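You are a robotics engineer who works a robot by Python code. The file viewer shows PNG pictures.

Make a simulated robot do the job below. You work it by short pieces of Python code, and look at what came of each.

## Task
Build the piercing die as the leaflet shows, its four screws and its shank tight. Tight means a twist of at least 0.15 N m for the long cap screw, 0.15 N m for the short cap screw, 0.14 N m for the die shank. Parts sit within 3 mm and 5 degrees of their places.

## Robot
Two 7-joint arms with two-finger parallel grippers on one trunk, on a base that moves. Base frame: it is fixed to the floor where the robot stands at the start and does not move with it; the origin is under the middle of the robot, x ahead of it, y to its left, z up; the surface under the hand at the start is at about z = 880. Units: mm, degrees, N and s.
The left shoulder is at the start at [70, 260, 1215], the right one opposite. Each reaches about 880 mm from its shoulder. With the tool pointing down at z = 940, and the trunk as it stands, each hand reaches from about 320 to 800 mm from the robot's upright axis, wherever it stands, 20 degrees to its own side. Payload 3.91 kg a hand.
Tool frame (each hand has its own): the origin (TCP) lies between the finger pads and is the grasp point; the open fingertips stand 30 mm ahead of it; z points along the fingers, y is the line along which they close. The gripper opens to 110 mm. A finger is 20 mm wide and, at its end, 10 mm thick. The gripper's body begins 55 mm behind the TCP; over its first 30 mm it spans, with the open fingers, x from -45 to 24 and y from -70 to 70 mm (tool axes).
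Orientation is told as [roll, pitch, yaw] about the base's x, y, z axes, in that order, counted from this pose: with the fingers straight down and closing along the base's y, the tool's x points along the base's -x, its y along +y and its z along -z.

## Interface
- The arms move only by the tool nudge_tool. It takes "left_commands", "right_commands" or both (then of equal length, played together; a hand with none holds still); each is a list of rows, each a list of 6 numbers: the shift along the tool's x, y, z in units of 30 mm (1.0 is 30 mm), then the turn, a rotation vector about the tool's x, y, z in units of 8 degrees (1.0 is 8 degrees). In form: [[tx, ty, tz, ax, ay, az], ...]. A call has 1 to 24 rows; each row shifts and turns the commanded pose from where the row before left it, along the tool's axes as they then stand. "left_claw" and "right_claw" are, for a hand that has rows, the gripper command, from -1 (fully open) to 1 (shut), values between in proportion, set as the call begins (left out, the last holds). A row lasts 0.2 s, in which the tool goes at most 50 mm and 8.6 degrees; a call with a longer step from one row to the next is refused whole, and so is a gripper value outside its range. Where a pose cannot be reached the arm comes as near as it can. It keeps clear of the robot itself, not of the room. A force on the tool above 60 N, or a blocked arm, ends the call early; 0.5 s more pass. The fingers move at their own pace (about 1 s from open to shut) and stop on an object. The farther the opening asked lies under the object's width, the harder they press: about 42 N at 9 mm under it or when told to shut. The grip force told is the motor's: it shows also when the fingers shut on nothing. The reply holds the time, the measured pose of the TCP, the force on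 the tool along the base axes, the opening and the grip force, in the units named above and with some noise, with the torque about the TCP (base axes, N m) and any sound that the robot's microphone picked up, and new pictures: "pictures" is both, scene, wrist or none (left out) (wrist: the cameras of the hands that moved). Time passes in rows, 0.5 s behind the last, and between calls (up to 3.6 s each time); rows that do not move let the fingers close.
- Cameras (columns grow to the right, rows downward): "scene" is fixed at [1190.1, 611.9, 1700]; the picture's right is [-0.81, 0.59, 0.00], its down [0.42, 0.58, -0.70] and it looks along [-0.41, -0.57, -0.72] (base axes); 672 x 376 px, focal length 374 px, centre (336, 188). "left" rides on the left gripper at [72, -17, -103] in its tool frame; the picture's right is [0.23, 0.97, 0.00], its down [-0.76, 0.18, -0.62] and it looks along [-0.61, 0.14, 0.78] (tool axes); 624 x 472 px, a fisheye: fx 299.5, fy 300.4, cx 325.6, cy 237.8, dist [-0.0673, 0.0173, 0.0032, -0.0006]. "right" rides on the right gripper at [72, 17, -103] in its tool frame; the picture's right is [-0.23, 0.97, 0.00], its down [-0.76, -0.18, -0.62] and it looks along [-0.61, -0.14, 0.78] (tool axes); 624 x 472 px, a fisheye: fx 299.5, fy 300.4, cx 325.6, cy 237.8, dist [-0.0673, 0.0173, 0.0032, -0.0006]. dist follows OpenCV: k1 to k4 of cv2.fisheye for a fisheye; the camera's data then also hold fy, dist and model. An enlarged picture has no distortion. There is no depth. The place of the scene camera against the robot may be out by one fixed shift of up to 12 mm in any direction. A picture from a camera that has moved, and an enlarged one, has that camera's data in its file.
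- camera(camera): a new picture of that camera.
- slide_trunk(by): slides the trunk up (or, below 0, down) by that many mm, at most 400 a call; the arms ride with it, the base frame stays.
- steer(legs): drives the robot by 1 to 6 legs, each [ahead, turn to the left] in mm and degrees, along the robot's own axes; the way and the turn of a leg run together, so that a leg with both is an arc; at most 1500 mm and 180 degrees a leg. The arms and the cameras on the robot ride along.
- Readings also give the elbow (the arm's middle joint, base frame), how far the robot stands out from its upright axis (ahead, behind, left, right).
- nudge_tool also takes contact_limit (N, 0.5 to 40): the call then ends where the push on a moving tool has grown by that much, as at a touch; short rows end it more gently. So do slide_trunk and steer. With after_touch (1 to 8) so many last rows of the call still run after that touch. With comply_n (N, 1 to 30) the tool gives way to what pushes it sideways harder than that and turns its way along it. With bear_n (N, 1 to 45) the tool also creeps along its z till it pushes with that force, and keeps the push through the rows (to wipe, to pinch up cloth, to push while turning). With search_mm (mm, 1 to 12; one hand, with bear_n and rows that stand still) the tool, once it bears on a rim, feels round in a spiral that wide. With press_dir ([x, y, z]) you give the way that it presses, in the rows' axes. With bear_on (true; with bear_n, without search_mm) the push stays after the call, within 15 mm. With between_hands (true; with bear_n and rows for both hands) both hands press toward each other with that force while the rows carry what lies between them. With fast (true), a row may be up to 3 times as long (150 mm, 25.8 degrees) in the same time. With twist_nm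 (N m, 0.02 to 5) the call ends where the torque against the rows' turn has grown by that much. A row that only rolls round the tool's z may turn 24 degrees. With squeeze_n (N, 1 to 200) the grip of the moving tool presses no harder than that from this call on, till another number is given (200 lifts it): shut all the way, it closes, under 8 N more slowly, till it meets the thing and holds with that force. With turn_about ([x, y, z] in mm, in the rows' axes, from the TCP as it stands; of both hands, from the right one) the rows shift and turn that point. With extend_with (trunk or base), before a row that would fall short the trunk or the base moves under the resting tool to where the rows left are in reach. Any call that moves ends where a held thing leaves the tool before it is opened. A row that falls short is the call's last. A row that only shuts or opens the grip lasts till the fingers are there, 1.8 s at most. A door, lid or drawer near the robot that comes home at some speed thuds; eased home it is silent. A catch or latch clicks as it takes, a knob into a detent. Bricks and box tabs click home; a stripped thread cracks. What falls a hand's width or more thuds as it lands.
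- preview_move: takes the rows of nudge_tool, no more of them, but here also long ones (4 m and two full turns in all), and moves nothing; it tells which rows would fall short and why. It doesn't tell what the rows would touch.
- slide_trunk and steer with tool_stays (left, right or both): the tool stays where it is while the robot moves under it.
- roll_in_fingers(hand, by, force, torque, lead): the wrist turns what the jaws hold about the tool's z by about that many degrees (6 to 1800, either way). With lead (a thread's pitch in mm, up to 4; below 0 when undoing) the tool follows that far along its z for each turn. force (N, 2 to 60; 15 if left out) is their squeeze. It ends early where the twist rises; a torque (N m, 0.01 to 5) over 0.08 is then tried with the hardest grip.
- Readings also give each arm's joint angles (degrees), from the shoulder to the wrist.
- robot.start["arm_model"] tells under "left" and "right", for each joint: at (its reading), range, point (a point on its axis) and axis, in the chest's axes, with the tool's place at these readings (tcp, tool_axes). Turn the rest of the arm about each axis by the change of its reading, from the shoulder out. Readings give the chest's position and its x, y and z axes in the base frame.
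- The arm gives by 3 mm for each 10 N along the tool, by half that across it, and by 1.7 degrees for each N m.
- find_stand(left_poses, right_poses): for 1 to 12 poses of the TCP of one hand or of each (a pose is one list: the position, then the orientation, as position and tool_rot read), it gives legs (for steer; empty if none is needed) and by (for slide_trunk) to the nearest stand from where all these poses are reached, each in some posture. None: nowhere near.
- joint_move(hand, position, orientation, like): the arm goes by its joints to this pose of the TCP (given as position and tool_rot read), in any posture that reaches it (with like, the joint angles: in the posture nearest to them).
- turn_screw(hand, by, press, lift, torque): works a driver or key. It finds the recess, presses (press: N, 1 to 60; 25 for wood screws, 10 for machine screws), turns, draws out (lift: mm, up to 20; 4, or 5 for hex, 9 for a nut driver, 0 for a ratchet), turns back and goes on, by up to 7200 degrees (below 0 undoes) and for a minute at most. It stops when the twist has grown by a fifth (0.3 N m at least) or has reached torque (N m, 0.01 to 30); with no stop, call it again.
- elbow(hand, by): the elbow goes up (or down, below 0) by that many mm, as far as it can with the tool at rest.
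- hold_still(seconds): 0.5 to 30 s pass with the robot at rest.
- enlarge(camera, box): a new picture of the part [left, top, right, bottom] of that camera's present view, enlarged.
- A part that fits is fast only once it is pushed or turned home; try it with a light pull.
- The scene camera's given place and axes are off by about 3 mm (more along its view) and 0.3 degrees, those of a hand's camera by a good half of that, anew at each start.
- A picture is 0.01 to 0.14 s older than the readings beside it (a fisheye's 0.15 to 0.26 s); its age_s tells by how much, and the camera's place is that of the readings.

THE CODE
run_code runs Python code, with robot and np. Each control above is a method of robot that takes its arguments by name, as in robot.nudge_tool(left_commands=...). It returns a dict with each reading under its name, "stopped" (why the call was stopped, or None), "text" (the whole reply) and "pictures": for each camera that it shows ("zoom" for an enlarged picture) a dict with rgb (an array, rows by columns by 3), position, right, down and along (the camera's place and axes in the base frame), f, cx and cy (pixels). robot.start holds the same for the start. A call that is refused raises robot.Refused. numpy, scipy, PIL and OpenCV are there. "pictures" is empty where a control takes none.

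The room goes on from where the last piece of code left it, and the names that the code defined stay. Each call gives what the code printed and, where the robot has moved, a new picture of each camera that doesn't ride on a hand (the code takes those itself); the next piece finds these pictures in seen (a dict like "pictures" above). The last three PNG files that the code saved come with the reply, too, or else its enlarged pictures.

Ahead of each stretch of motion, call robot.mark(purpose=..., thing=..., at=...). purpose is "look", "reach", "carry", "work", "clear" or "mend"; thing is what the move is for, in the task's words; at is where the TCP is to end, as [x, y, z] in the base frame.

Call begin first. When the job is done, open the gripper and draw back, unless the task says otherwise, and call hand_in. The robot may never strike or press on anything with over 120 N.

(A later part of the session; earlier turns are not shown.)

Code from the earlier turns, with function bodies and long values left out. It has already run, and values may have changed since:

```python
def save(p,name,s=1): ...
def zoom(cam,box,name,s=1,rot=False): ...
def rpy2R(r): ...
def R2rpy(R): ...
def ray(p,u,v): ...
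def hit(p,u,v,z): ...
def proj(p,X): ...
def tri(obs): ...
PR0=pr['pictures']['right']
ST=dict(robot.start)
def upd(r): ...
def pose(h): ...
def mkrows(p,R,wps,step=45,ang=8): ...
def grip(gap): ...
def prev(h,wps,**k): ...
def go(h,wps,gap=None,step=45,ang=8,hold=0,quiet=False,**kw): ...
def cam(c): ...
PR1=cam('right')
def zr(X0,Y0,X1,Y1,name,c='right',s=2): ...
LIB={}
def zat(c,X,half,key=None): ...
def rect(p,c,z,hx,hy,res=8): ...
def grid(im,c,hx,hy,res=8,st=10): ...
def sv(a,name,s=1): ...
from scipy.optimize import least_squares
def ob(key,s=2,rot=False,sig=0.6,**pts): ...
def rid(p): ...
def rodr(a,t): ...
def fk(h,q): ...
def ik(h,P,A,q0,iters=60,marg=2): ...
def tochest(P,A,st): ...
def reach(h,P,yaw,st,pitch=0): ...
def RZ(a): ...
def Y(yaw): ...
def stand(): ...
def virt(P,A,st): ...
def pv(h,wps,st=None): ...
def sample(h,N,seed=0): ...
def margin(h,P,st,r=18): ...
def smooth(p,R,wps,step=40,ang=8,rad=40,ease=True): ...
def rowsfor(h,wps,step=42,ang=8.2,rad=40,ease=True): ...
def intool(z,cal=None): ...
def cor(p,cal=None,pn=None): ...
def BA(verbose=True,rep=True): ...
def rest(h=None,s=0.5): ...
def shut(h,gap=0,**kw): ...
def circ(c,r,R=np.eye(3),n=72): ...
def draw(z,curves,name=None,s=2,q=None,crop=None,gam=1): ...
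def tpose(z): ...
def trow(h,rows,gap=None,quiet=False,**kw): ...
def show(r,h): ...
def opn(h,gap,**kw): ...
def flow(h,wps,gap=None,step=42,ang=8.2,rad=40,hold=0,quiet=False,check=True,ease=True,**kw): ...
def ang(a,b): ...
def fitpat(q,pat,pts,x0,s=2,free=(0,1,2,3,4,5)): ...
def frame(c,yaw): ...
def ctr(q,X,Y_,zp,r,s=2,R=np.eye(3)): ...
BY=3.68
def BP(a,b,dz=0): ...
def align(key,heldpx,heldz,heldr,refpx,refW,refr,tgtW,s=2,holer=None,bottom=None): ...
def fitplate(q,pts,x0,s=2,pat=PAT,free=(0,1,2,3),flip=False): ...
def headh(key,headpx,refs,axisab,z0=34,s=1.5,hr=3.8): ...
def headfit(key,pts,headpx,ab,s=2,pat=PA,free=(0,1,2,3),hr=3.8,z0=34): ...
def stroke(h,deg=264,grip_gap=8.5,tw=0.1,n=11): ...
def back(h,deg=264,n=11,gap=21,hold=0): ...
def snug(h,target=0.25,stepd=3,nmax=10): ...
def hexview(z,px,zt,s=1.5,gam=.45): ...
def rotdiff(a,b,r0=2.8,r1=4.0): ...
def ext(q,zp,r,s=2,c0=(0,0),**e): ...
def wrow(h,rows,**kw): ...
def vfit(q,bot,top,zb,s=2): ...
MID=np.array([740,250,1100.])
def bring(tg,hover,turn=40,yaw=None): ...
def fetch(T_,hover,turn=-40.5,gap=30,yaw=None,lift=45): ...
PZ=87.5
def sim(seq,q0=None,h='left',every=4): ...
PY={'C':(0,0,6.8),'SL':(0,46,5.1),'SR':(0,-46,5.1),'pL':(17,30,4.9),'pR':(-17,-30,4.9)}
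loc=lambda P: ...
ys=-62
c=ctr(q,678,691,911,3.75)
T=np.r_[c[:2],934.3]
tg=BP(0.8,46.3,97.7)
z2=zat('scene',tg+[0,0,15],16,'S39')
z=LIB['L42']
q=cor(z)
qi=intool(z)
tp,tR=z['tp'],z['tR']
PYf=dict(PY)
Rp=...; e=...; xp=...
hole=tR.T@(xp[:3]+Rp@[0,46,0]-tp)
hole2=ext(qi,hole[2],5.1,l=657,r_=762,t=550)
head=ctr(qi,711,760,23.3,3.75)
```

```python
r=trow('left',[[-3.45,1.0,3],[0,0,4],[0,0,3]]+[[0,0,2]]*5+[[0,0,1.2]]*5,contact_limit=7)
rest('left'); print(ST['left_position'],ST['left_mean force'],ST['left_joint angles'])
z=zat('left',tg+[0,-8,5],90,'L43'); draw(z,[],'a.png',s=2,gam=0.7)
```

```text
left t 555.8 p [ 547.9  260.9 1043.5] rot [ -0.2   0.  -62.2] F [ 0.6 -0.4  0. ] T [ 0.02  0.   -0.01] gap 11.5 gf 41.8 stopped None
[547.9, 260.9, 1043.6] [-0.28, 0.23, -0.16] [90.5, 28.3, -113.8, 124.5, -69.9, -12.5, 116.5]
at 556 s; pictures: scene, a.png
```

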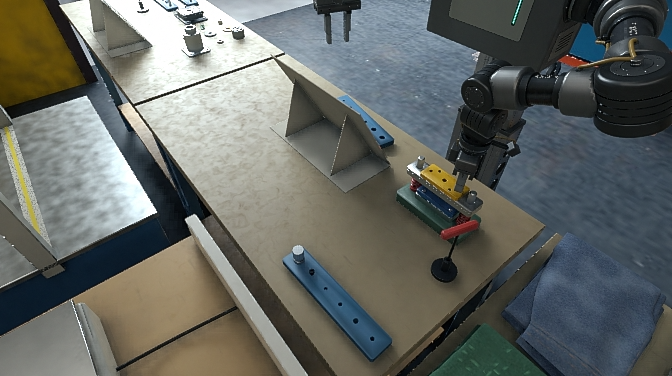

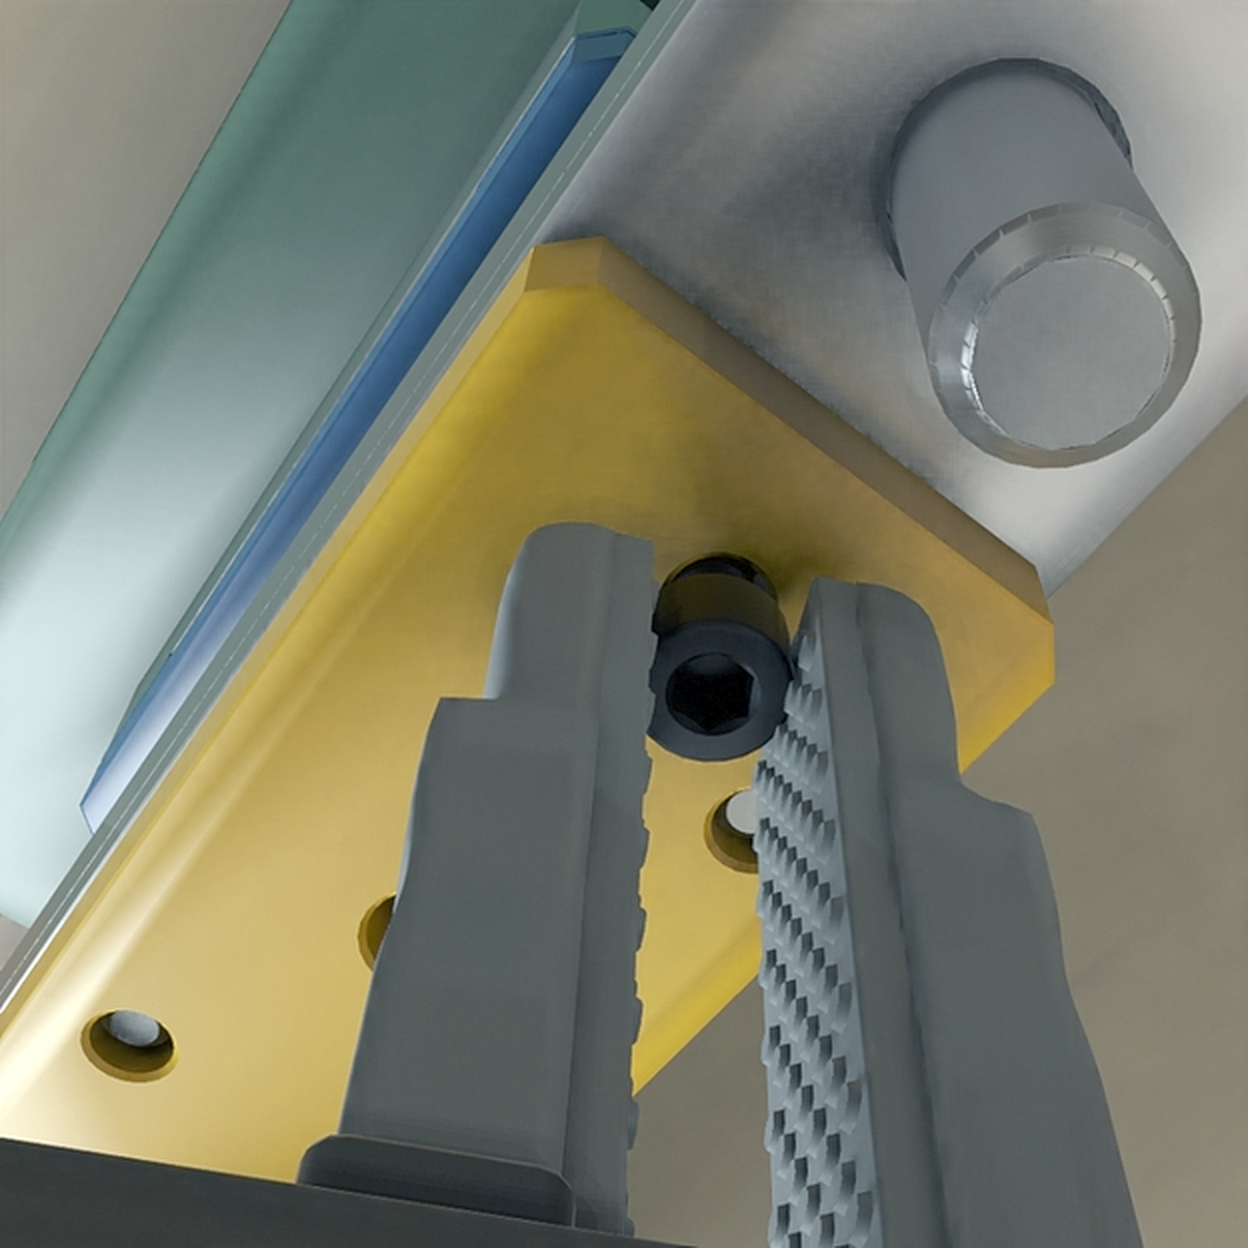

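```python
r=trow('left',[[0,0,0.7]]*5,contact_limit=5)
print(ST['left_position'],ST['left_wrist_force'],ST['left_joint angles'])
```

```text
left t 557.3 p [ 548.3  261.9 1042.9] rot [ -0.1   0.  -62.2] F [-0.8 -0.2  1.1] T [ 0.03 -0.04  0.  ] gap 11.4 gf 41.7 stopped stopped in row 2 (left hand): the force on the tool changed by as much as was asked; the commanded pose now lies on the row's line, as far along as the tool got
    stopped in row 2 (left hand): the force on the tool changed by as much as was asked; the commanded pose now lies on the row's line, as far along as the tool got
[548.3, 261.9, 1042.9] [-0.8, -0.2, 1.1] [90.4, 28.3, -113.8, 124.4, -69.9, -12.7, 116.4]
at 557 s; pictures: scene
```

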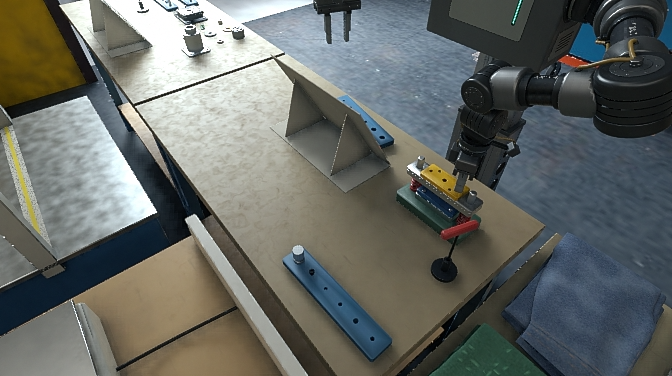

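```python
robot.mark(purpose='work',thing='short cap screw',at=[548.0,262.0,1039.0])
r=trow('left',[[0,0,1.3]]+[[0,0,0,0,0,24]]*11,twist_nm=0.12); print(r['left_joint angles'])
if not r['stopped']:
    r=back('left',hold=2); show(r,'left')
z=zat('left',tg+[0,-8,5],90,'L44'); draw(z,[],'a.png',s=2,gam=0.7)
```

```text
left t 560.2 p [ 548.   263.3 1043. ] rot [ 0.1 -0.1 33.9] F [0.6 3.3 1.2] T [ 0.14 -0.08  0.04] gap 11.4 gf 41.8 stopped None
[95.6, 26.1, -121.7, 125.0, -62.9, -12.0, -146.7]
left t 564.1 p [ 546.8  261.6 1041.2] rot [  0.1  -0.2 -61.9] F [-0.23  0.05 -0.12] T [-0.03 -0.01 -0.03] gap 20.5 gf 0.1 stopped None
at 564 s; pictures: scene, a.png
```

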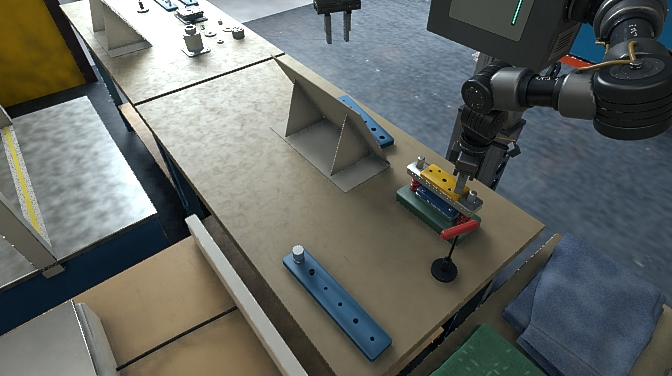

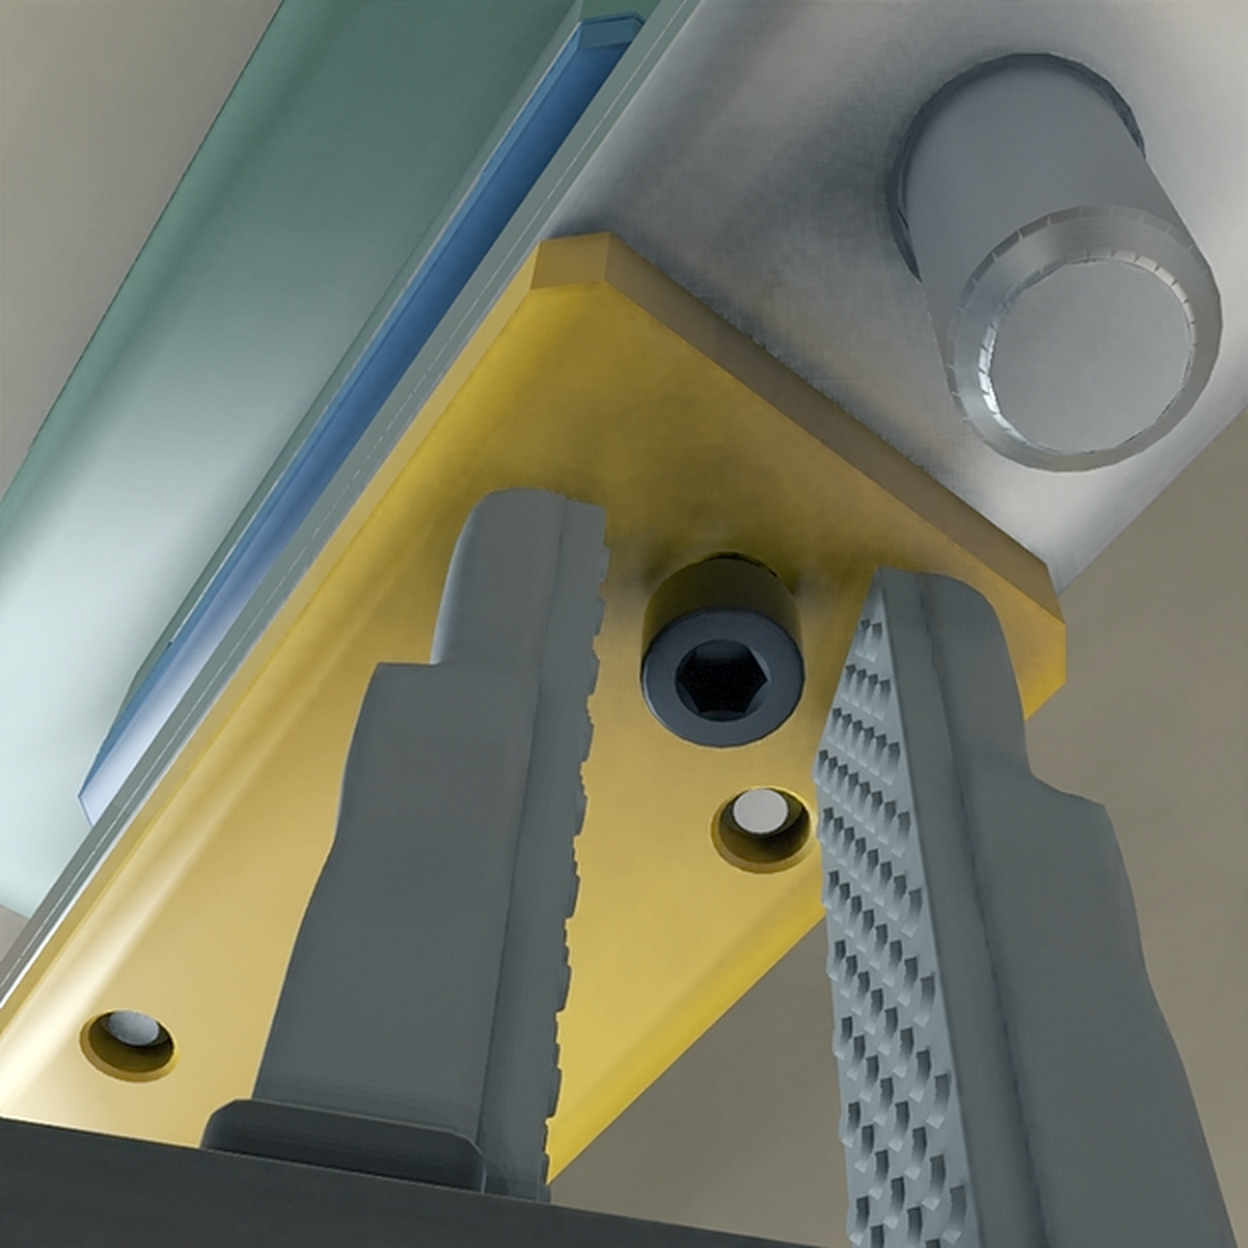

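```python
def yh(key,pts,headpx,ab,hr=3.75):
    z=LIB[key]; q=cor(z); x,R,e=fitplate(q,pts,[*BP(0,0,97.7),BY],pat=PYf)
    hs=np.arange(0,60,.1); er=[np.linalg.norm((lambda p:(p.max(0)+p.min(0))/2*2)(proj(q,circ(x[:3]+R@[ab[0],ab[1],h],hr)))-headpx) for h in hs]; i=int(np.argmin(er))
    top=x[:3]+R@[ab[0],ab[1],hs[i]]
    print('plate',x[:4],'fit %.1f px;'%e,'head top over plate %.1f (miss %.1f px)'%(hs[i],er[i]),'head in tool',z['tR'].T@(top-z['tp'])); return x
yh('L43',dict(pR=(128,1045),c1=(601,285),c2=(524,291),c3=(1054,625),c4=(1054,683)),(714,694),(0,46))
yh('L44',dict(pR=(127.5,1045.5),pL=(762,829),c1=(607,282),c2=(530,289),c3=(1065,624),c4=(1065,682)),(722,680),(0,46))
```

```text
plate [ 550.15  216.57 1006.74    3.34] fit 3.1 px; head top over plate 14.4 (miss 5.1 px) head in tool [ 1.61  0.44 22.46]
plate [ 549.8   216.65 1006.73    3.5 ] fit 3.1 px; head top over plate 11.9 (miss 4.6 px) head in tool [ 0.84  0.58 22.57]
at 564 s; pictures: none, as the robot has not moved
```

```python
def back2(h,deg=264,n=11,gap=21,dz=0,hold=0):
    opn(h,gap); return trow(h,([[0,0,dz]] if dz else [])+[[0,0,0,0,0,-deg/n]]*n+[[0,0,0]]*hold,quiet=True)
for i in range(3):
    r=stroke('left',grip_gap=6.5,tw=0.11)
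    if r['stopped']: break
    r=back2('left',dz=0.9 if i<2 else 0,hold=2 if i==2 else 0); show(r,'left')
z=zat('left',tg+[0,-8,5],90,'L45'); draw(z,[],'a.png',s=2,gam=0.7)
```

```text
grip (12.2, 23.5, [-0.7, 0.1, 0.7]) j7 116.7 -> -147.5
left t 567.6 p [ 547.5  261.7 1041. ] rot [ 0.1 -0.1 33.8] F [0.  2.9 0. ] T [ 0.11 -0.06  0.02] gap 11.7 gf 23.0 stopped None
left t 571.1 p [ 546.9  261.8 1040.8] rot [  0.3   0.  -61.8] F [-0.3  0.2  0.5] T [ 0.01  0.01 -0.01] gap 21.0 gf 0.1 stopped None
grip (12.2, 26.6, [-1.4, -1.0, -0.9]) j7 116.3 -> -147.7
left t 574.3 p [ 546.2  262.  1039.2] rot [ 0.3 -0.1 33.8] F [-0.9  3.3  0.4] T [ 0.07 -0.01  0.  ] gap 12.1 gf 26.1 stopped None
left t 578.0 p [ 547.7  259.7 1039.5] rot [  0.3   0.1 -61.6] F [0.8 0.1 0.5] T [ 0.01 -0.01  0.03] gap 21.1 gf 0.1 stopped None
grip (11.7, 22.6, [0.0, -0.7, 0.4]) j7 116.0 -> -147.4
left t 581.1 p [ 549.2  263.3 1038.3] rot [ 0.1 -0.3 34. ] F [1.9 5.3 0.2] T [ 0.12 -0.11  0.02] gap 11.7 gf 23.1 stopped None
left t 585.5 p [ 546.4  261.8 1041.1] rot [  0.1   0.  -62.1] F [ 0.16 -0.01 -0.19] T [-0.02  0.    0.02] gap 20.9 gf 0.0 stopped None
at 585 s; pictures: scene, a.png
```

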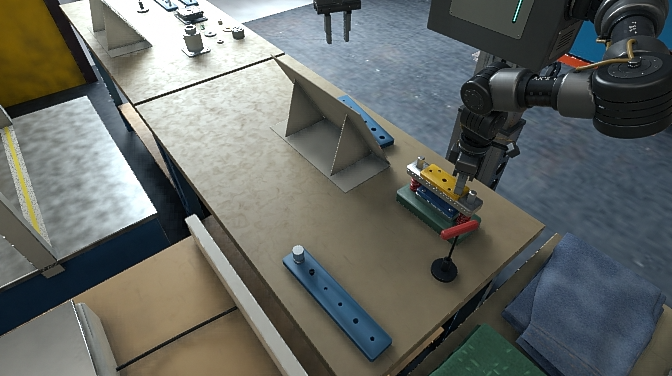

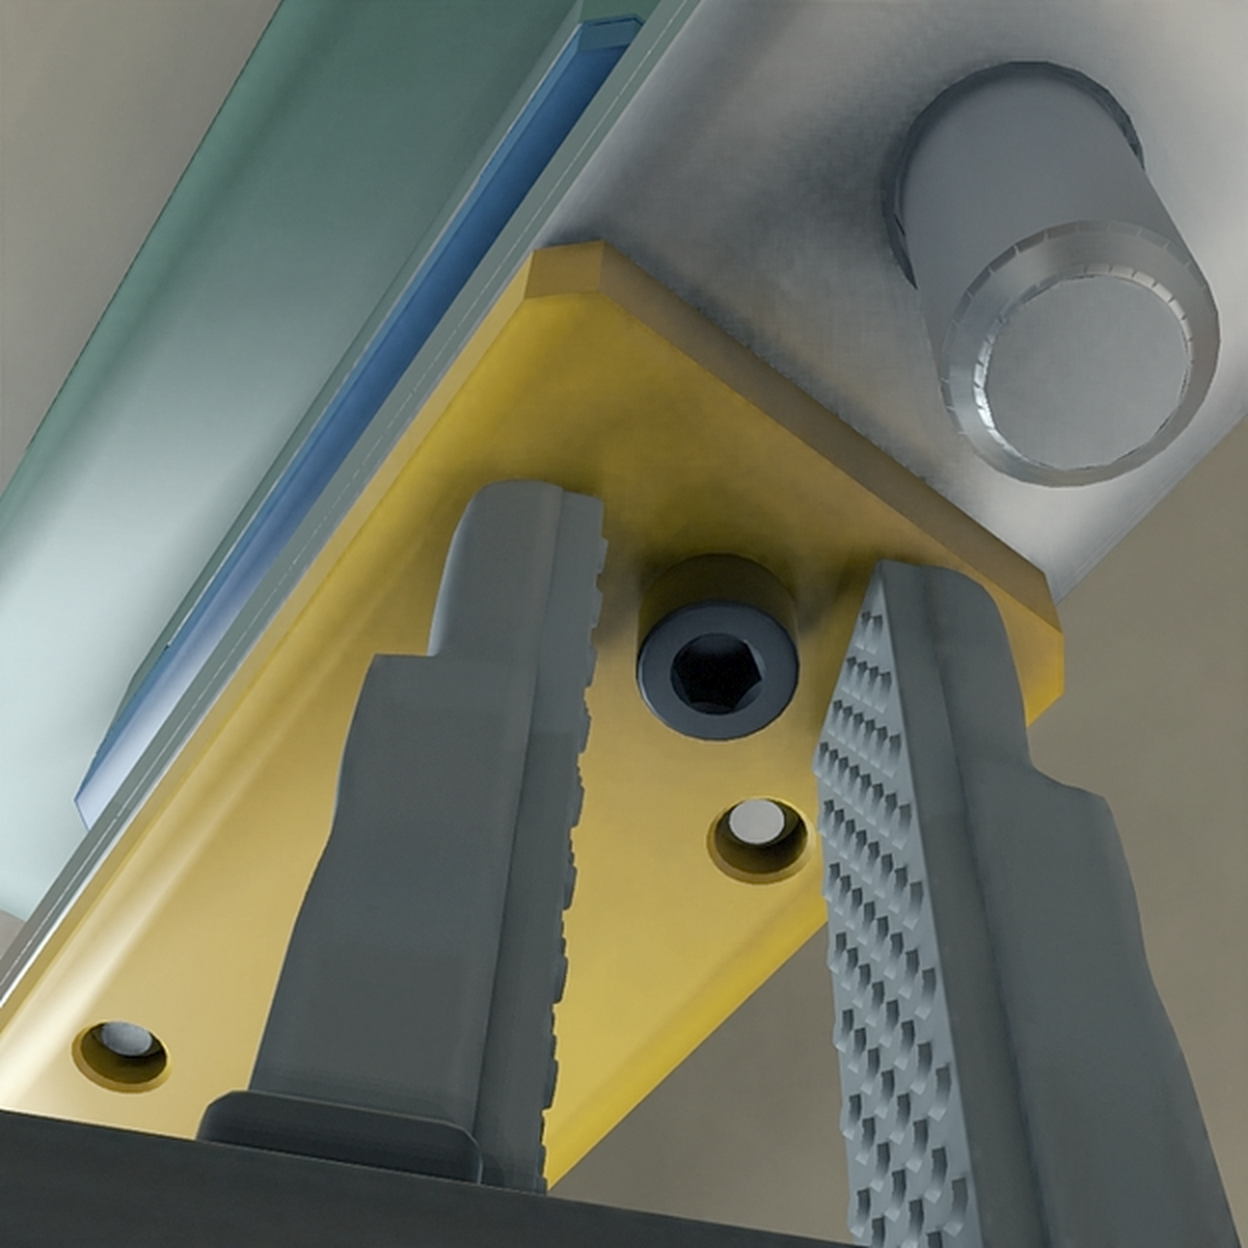

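```python
yh('L45',dict(pR=(122,1056),pL=(758,840),c1=(601,290),c2=(524,298),c3=(1062,634),c4=(1062,693)),(717.5,673),(0,46))
```

```text
plate [ 549.43  216.14 1008.19    3.31] fit 3.0 px; head top over plate 9.2 (miss 4.3 px) head in tool [ 0.06  0.41 23.72]
at 585 s; pictures: none, as the robot has not moved
```

```python
r=shut('left')
r=trow('left',[[0,0,0,0,0,14]]*20,twist_nm=0.15); print(r['left_joint angles'])
```

```text
left t 586.2 p [ 546.6  261.7 1041. ] rot [  0.1   0.  -62.1] F [-0.23  0.17 -0.11] T [0.02 0.01 0.  ] gap 12.1 gf 42.3 stopped None
left t 590.8 p [ 547.8  261.7 1038.2] rot [ 0.2 -0.4 17.6] F [1.5 3.3 0. ] T [-0.03 -0.06  0.03] gap 12.1 gf 41.4 stopped None
[96.0, 24.5, -125.5, 124.1, -59.3, -13.4, -163.1]
at 591 s; pictures: scene
```

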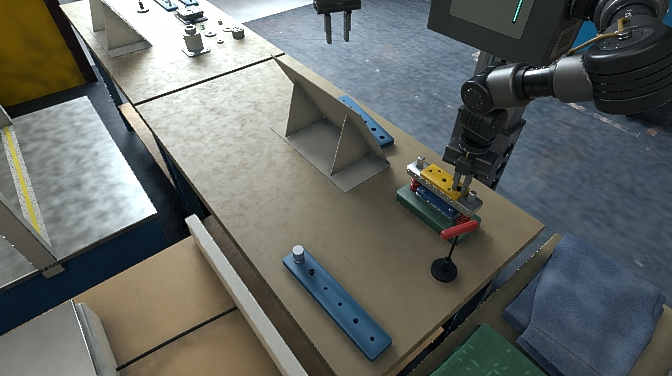

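```python
r=back2('left',deg=264,hold=1); show(r,'left')
z=zat('left',tg+[0,-8,5],90,'L46'); draw(z,[],'a.png',s=1.5,gam=0.7)
r=shut('left')
r=trow('left',[[0,0,0,0,0,12]]*20,twist_nm=0.15); print(r['left_joint angles'])
```

```text
left t 594.3 p [ 546.9  260.7 1038.9] rot [  0.3   0.  -77.9] F [ 1.4  0.1 -0.5] T [0.   0.01 0.03] gap 21.1 gf 0.1 stopped None
left t 594.9 p [ 548.2  261.3 1040. ] rot [  0.2   0.  -77.9] F [-0.19 -0.16 -0.32] T [0.03 0.04 0.  ] gap 11.7 gf 42.7 stopped None
left t 597.7 p [ 548.1  262.1 1040.5] rot [ -0.4   0.2 159.9] F [1.8 1.8 1. ] T [ 0.07 -0.04 -0.09] gap 11.7 gf 42.2 stopped stopped in row 12 (left hand): the torque grew by the amount asked; the commanded pose is now the measured one
    stopped in row 12 (left hand): the torque grew by the amount asked; the commanded pose is now the measured one
[91.8, 26.4, -119.4, 123.5, -65.1, -14.1, -21.6]
at 598 s; pictures: scene, a.png
```

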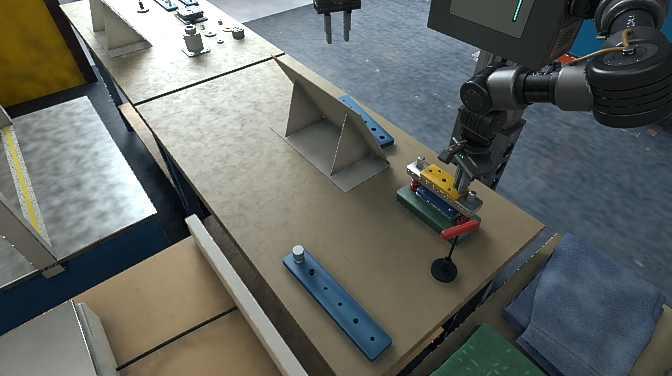

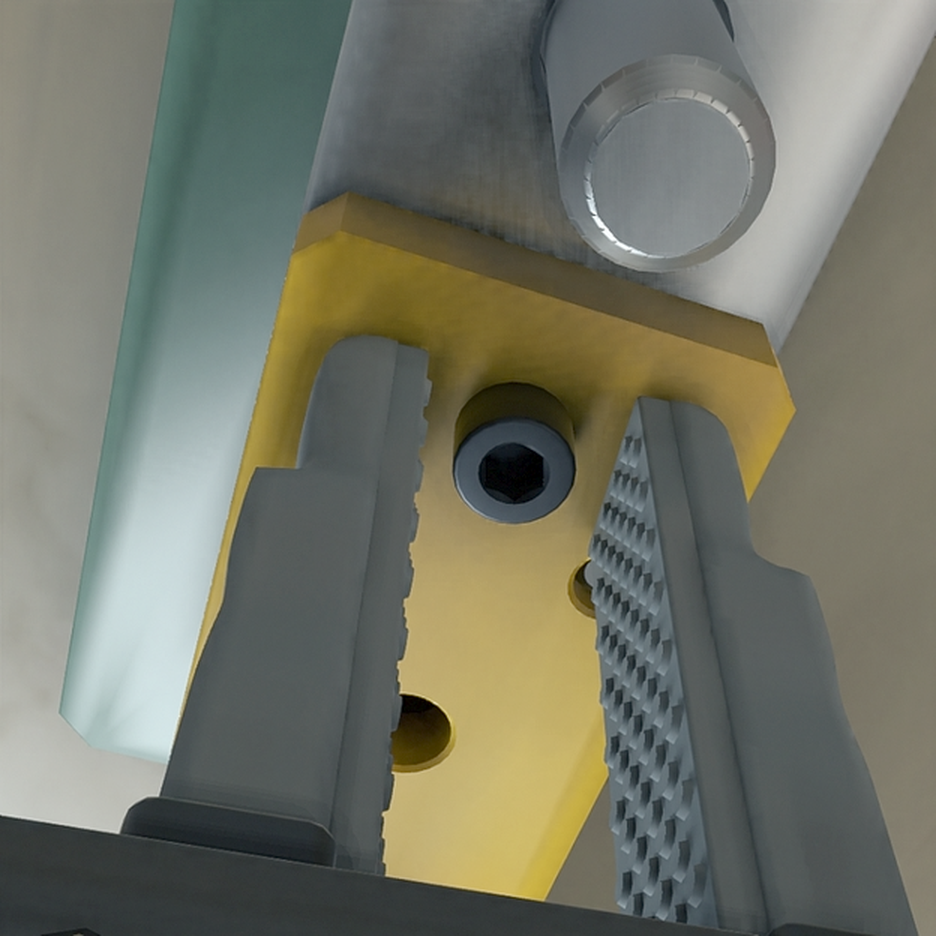

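```python
r=snug('left',0.27,stepd=4,nmax=10)
```

```text
[(156.9, 0.18), (152.8, 0.2), (148.9, 0.22), (144.8, 0.18), (140.6, 0.05), (136.6, 0.13), (132.5, 0.06), (128.7, 0.06), (124.9, 0.07), (120.7, 0.14)]
left t 603.8 p [ 545.6  264.3 1038.6] rot [ -0.1  -0.4 120.7] F [1.4 1.4 0.4] T [ 0.02 -0.05  0.14] gap 11.7 gf 42.2 stopped None
at 604 s; pictures: scene
```

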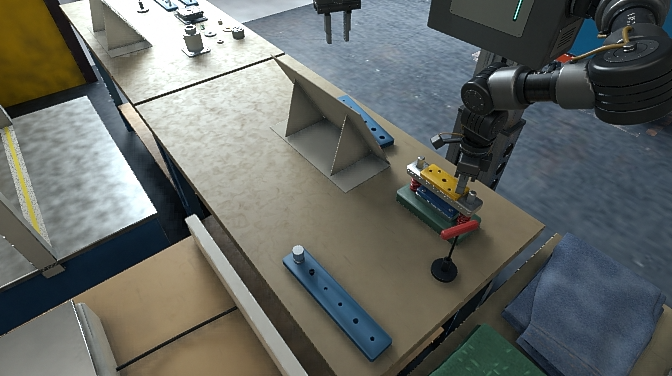

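```python
print(ST['text'][-200:], [k for k in ST if 'sound' in k])
z=zat('left',tg+[0,0,8],40,'L47'); draw(z,[],'a.png',s=1.5,gam=0.6)
ims=[hexview(LIB['L45'],(717.5,673),1017.4,s=2),hexview(LIB['L46'],(514,472),1015.5,s=1.5)]
sv(np.hstack(ims),'b.png')
```

```text
, y, heading: [167.9, 25.5, 5.1]
stands out: [500.0, 284.0, 480.0, 538.0]
chest position: [169.8, 28.9, 1413.8]
chest axes: [[0.996, 0.0895, -0.0004], [-0.0895, 0.996, -0.0003], [0.0004, 0.0003, 1.0]] []
at 604 s; pictures: a.png, b.png
```

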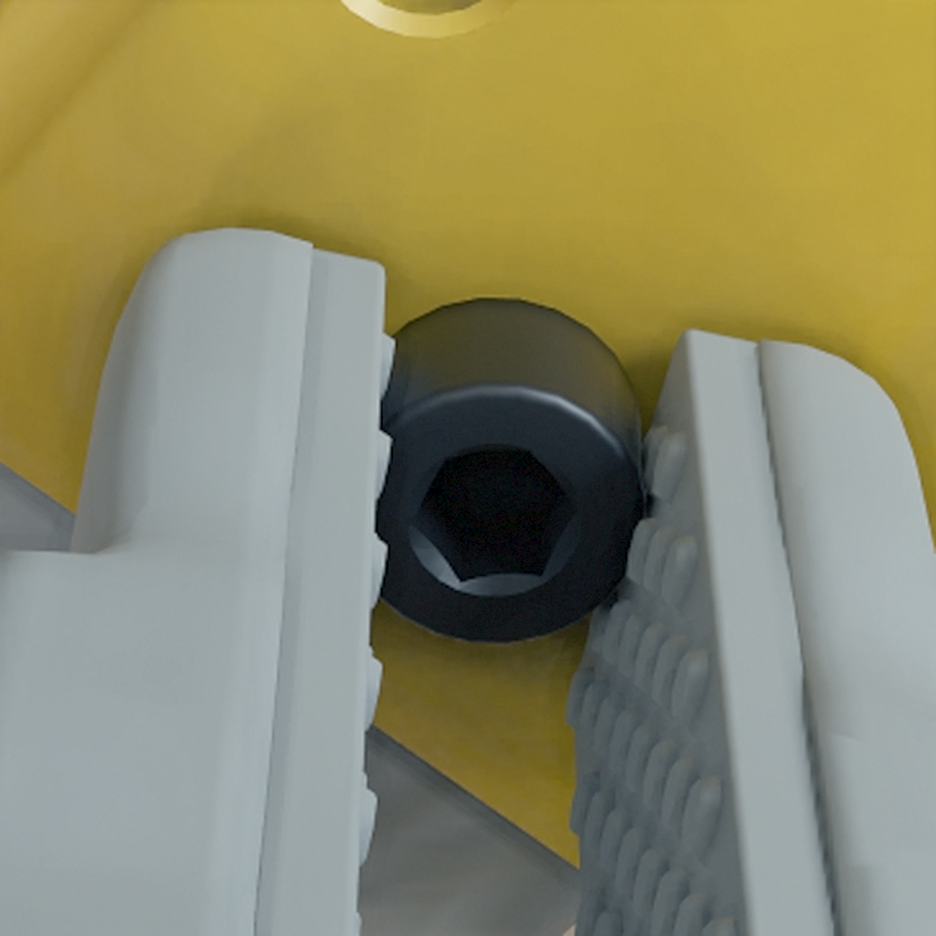

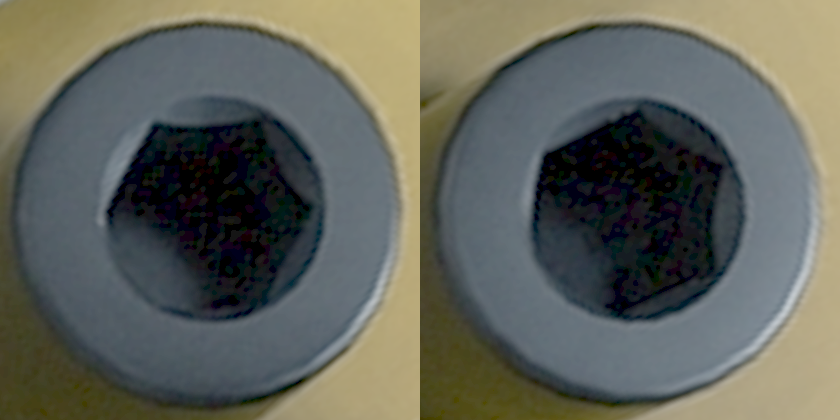

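```python
ims.append(hexview(LIB['L47'],(495,520),1015.0,s=1.5))
sv(np.hstack(ims),'b.png')
print(rotdiff(ims[0],ims[1]),rotdiff(ims[1],ims[2]))
```

```text
27.649553 -3.6348884
at 604 s; pictures: b.png
```

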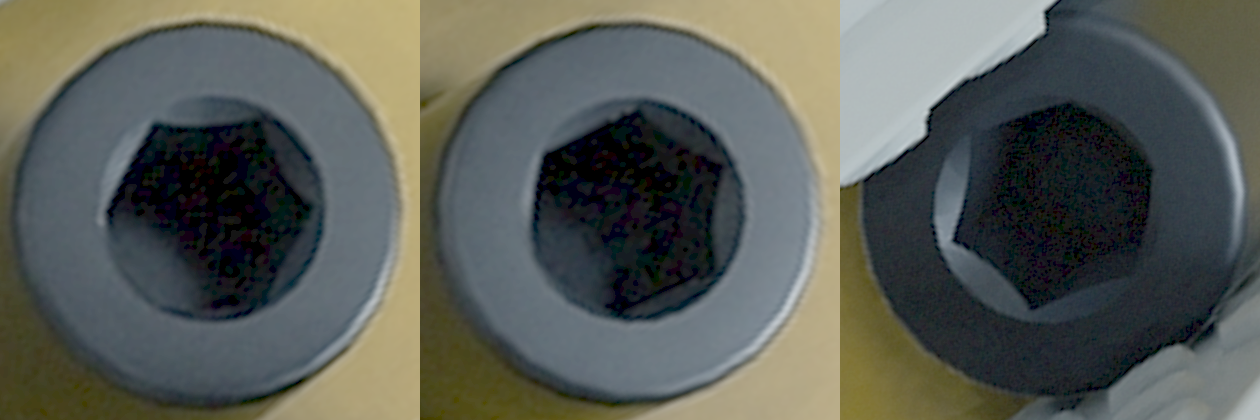

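```python
def circfit(q,box,r,z0,s):
    def f(c):
        p=proj(q,circ(c,r))*s; return np.r_[p.min(0),p.max(0)]-box
    o=least_squares(f,[0,0,z0]); return o.x,np.abs(o.fun).max()
print(circfit(intool(LIB['L47']),[410,444,580,596],3.75,24,1.5))
print(circfit(intool(LIB['L41']),[630,608,781,739],3.75,24,2))
print(circfit(intool(LIB['L46']),[454,418,576,523],6.5,24,1.5), ctr(intool(LIB['L46']),514,472,24,3.75,1.5), ctr(intool(LIB['L47']),495,520,24,3.75,1.5))
q=cor(LIB['L47']); print(ext(intool(LIB['L47']),32,5.1,s=1.5,b=37,m=428,c0=(20,-3)))
for zz in (31,32,33,34,35):
    a=ext(intool(LIB['L47']),zz,4.9,s=1.5,b=37,m=428,c0=(20,-3)); b=ctr(intool(LIB['L47']),495,520,zz-8,3.75,1.5); print(zz,a,b,np.linalg.norm((a-b)[:2]),np.hypot(17,16))
```

```text
(array([ 1.08,  0.08, 25.24]), np.float64(1.2025550517139436))
(array([ 0.45, -0.1 , 22.57]), np.float64(0.26404404707216145))
(array([-0.42,  0.11, 26.44]), np.float64(0.22093290237819474)) [ 0.9  -0.32 24.  ] [ 1.8 -0.1 24. ]
[24.08 -8.14 32.  ]
31 [24.29 -8.18 31.  ] [ 2.37 -0.24 23.  ] 23.317303299376455 23.345235059857504
32 [23.88 -8.09 32.  ] [ 1.8 -0.1 24. ] 23.490390756776662 23.345235059857504
33 [23.47 -8.01 33.  ] [ 1.22  0.04 25.  ] 23.66348581841875 23.345235059857504
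34 [23.06 -7.93 34.  ] [ 0.65  0.19 26.  ] 23.83658830634634 23.345235059857504
35 [22.65 -7.85 35.  ] [ 0.08  0.33 27.  ] 24.0096980480705 23.345235059857504
at 604 s; pictures: none, as the robot has not moved
```

```python
r=back2('left',deg=96,n=4,dz=1.9,hold=1); show(r,'left')
r=shut('left')
r=trow('left',[[0,0,0,0,0,8]]*5,twist_nm=0.25); print(r['left_joint angles'])
z=zat('left',tg+[0,0,8],40,'L48'); draw(z,[],'a.png',s=1.5,gam=0.6)
```

```text
left t 606.5 p [ 547.1  259.9 1038.1] rot [  -0.1    0.3 -143.2] F [-1.4  1.2  2.4] T [-0.05  0.03 -0.06] gap 20.5 gf 0.0 stopped None
left t 607.3 p [ 547.4  259.9 1038.2] rot [  -0.3    0.1 -143.3] F [-0.21  0.21  3.75] T [-0.08  0.01  0.07] gap 11.7 gf 42.8 stopped None
left t 609.2 p [ 547.3  260.3 1038.2] rot [ -0.3  -0.1 176.5] F [ 0.3 -0.2  5. ] T [ 0.   -0.07  0.1 ] gap 11.6 gf 42.1 stopped None
[91.5, 26.8, -118.7, 123.5, -65.7, -13.8, -5.2]
at 609 s; pictures: scene, a.png
```

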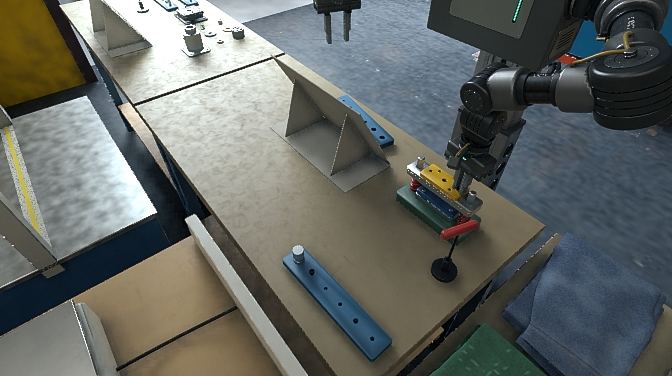

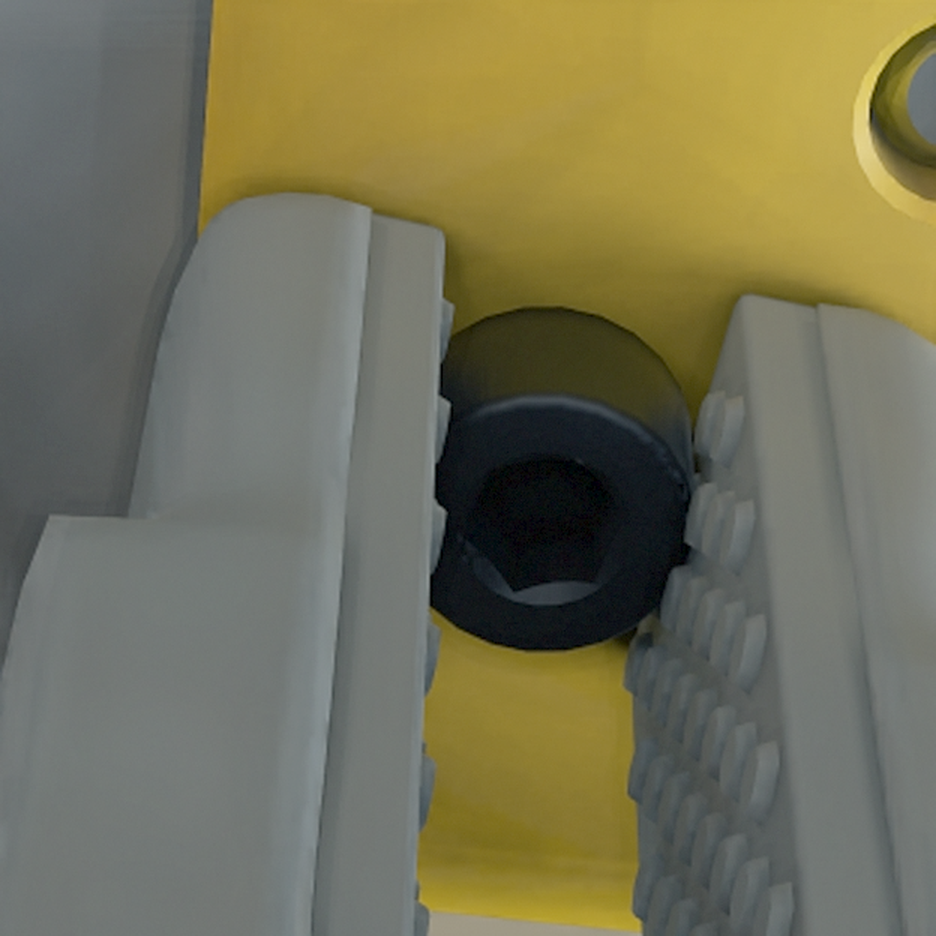

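```python
import os,glob
print(os.getcwd(),sorted([f for f in os.listdir('.') if not f[0].isdigit()]))
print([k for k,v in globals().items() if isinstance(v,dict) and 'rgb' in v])
im=hexview(LIB['L48'],(546,531),1015.5,s=1.5); print(rotdiff(ims[2],im)); sv(np.hstack([ims[2],im]),'b.png')
```

```text
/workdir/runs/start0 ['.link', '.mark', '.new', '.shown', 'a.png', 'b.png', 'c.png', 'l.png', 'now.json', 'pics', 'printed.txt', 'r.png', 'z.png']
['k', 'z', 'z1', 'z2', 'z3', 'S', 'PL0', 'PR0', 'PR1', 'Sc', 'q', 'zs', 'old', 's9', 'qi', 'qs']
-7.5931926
at 609 s; pictures: b.png
```

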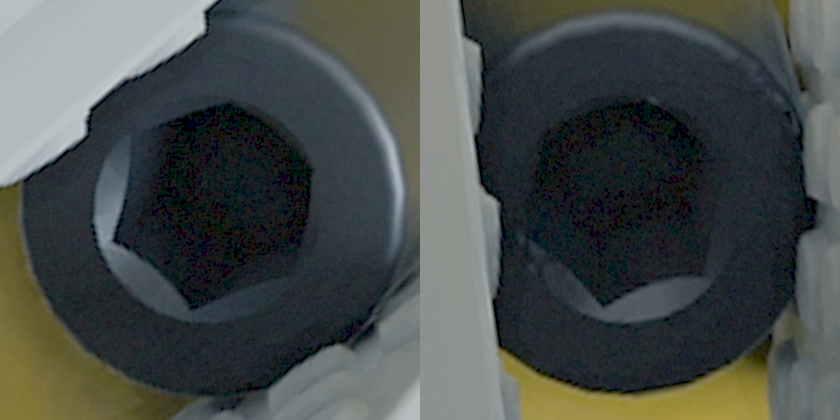

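```python
for n in ('PL0','PR0','PR1','z1','z2','z3'):
    v=globals()[n]; print(n,v['rgb'].shape,np.round(v['position']),np.round(v['along'],2),round(v['f']))
sv(PR0['rgb'],'a.png',2); sv(PR1['rgb'],'b.png',2)
```

```text
PL0 (472, 624, 3) [ 456.  334. 1230.] [ 0.61  0.14 -0.78] 300
PR0 (472, 624, 3) [ 306.  -56. 1311.] [ 0.61 -0.14 -0.78] 300
PR1 (472, 624, 3) [ 297. -180. 1283.] [ 0.97 -0.14 -0.21] 300
z1 (624, 624, 3) [ 306.  -56. 1311.] [ 0.61 -0.14 -0.78] 813
z2 (376, 672, 3) [1190.  612. 1700.] [-0.41 -0.57 -0.72] 4390
z3 (376, 672, 3) [1190.  612. 1700.] [-0.41 -0.57 -0.72] 1003
at 609 s; pictures: a.png, b.png
```

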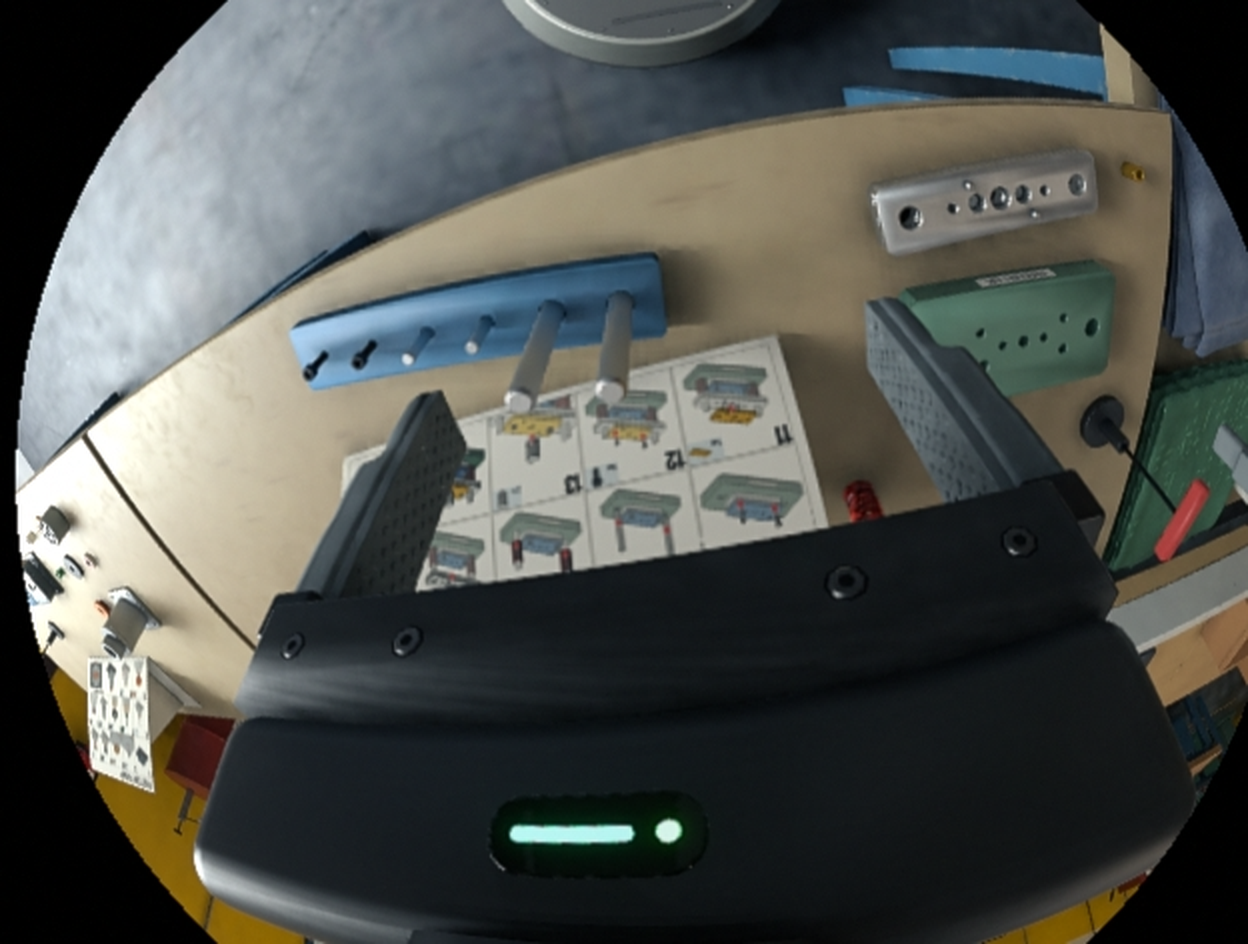

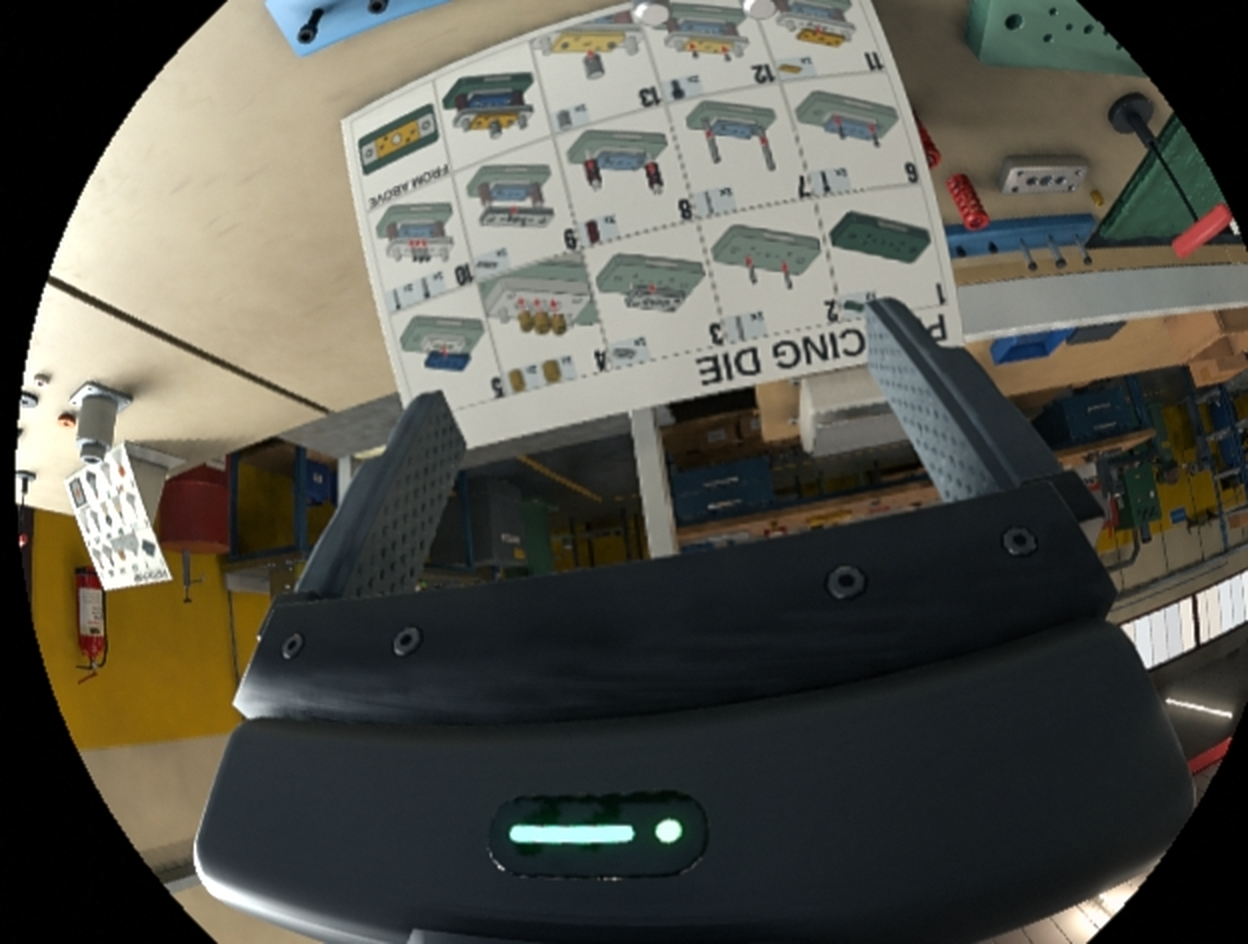

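```python
p,R=pose('left'); ys=-30
robot.mark(purpose='clear',thing='short cap screw',at=[float(p[0]),float(p[1]),float(p[2]+45)])
opn('left',22)
S1=np.array([951.3,187.9,911.0]); T=S1+[0,0,23.0]
robot.mark(purpose='reach',thing='short cap screw',at=[float(v) for v in T])
flow('left',[(p+[0,0,55],R,22),(MID,Y(-112))],quiet=True)
r=upd(robot.steer(legs=[[0,-36]],tool_stays='left')); print(r['robot x, y, heading'],r['stopped'])
flow('left',[(T+[-15,8,90],Y(ys-12),50),(T+[0,0,26],Y(ys))],gap=26,hold=2)
z=zat('left',S1,70,'L49'); draw(z,[circ(S1,3.75)],'a.png',s=2,gam=0.7)
z2=zat('scene',BP(0,23,PZ+10),16,'S40'); draw(z2,[],'b.png',s=2,gam=0.7)
```

```text
[169.0, 30.9, -31.4] None
left t 622.3 p [952.1 187.6 960.9] rot [  0.2  -0.1 -30.1] F [ 0.16  0.08 -0.3 ] T [-0.02  0.01  0.01] gap 26.4 gf 0.1 stopped None
    from [ 741.8  247.  1097.9] [   0.     0.  -112.6] err [ 0.8 -0.3  0.9] q [  76.   38. -112.   36.  -62.   17.   95.] chest z 1405.7
at 622 s; pictures: scene, a.png, b.png
```

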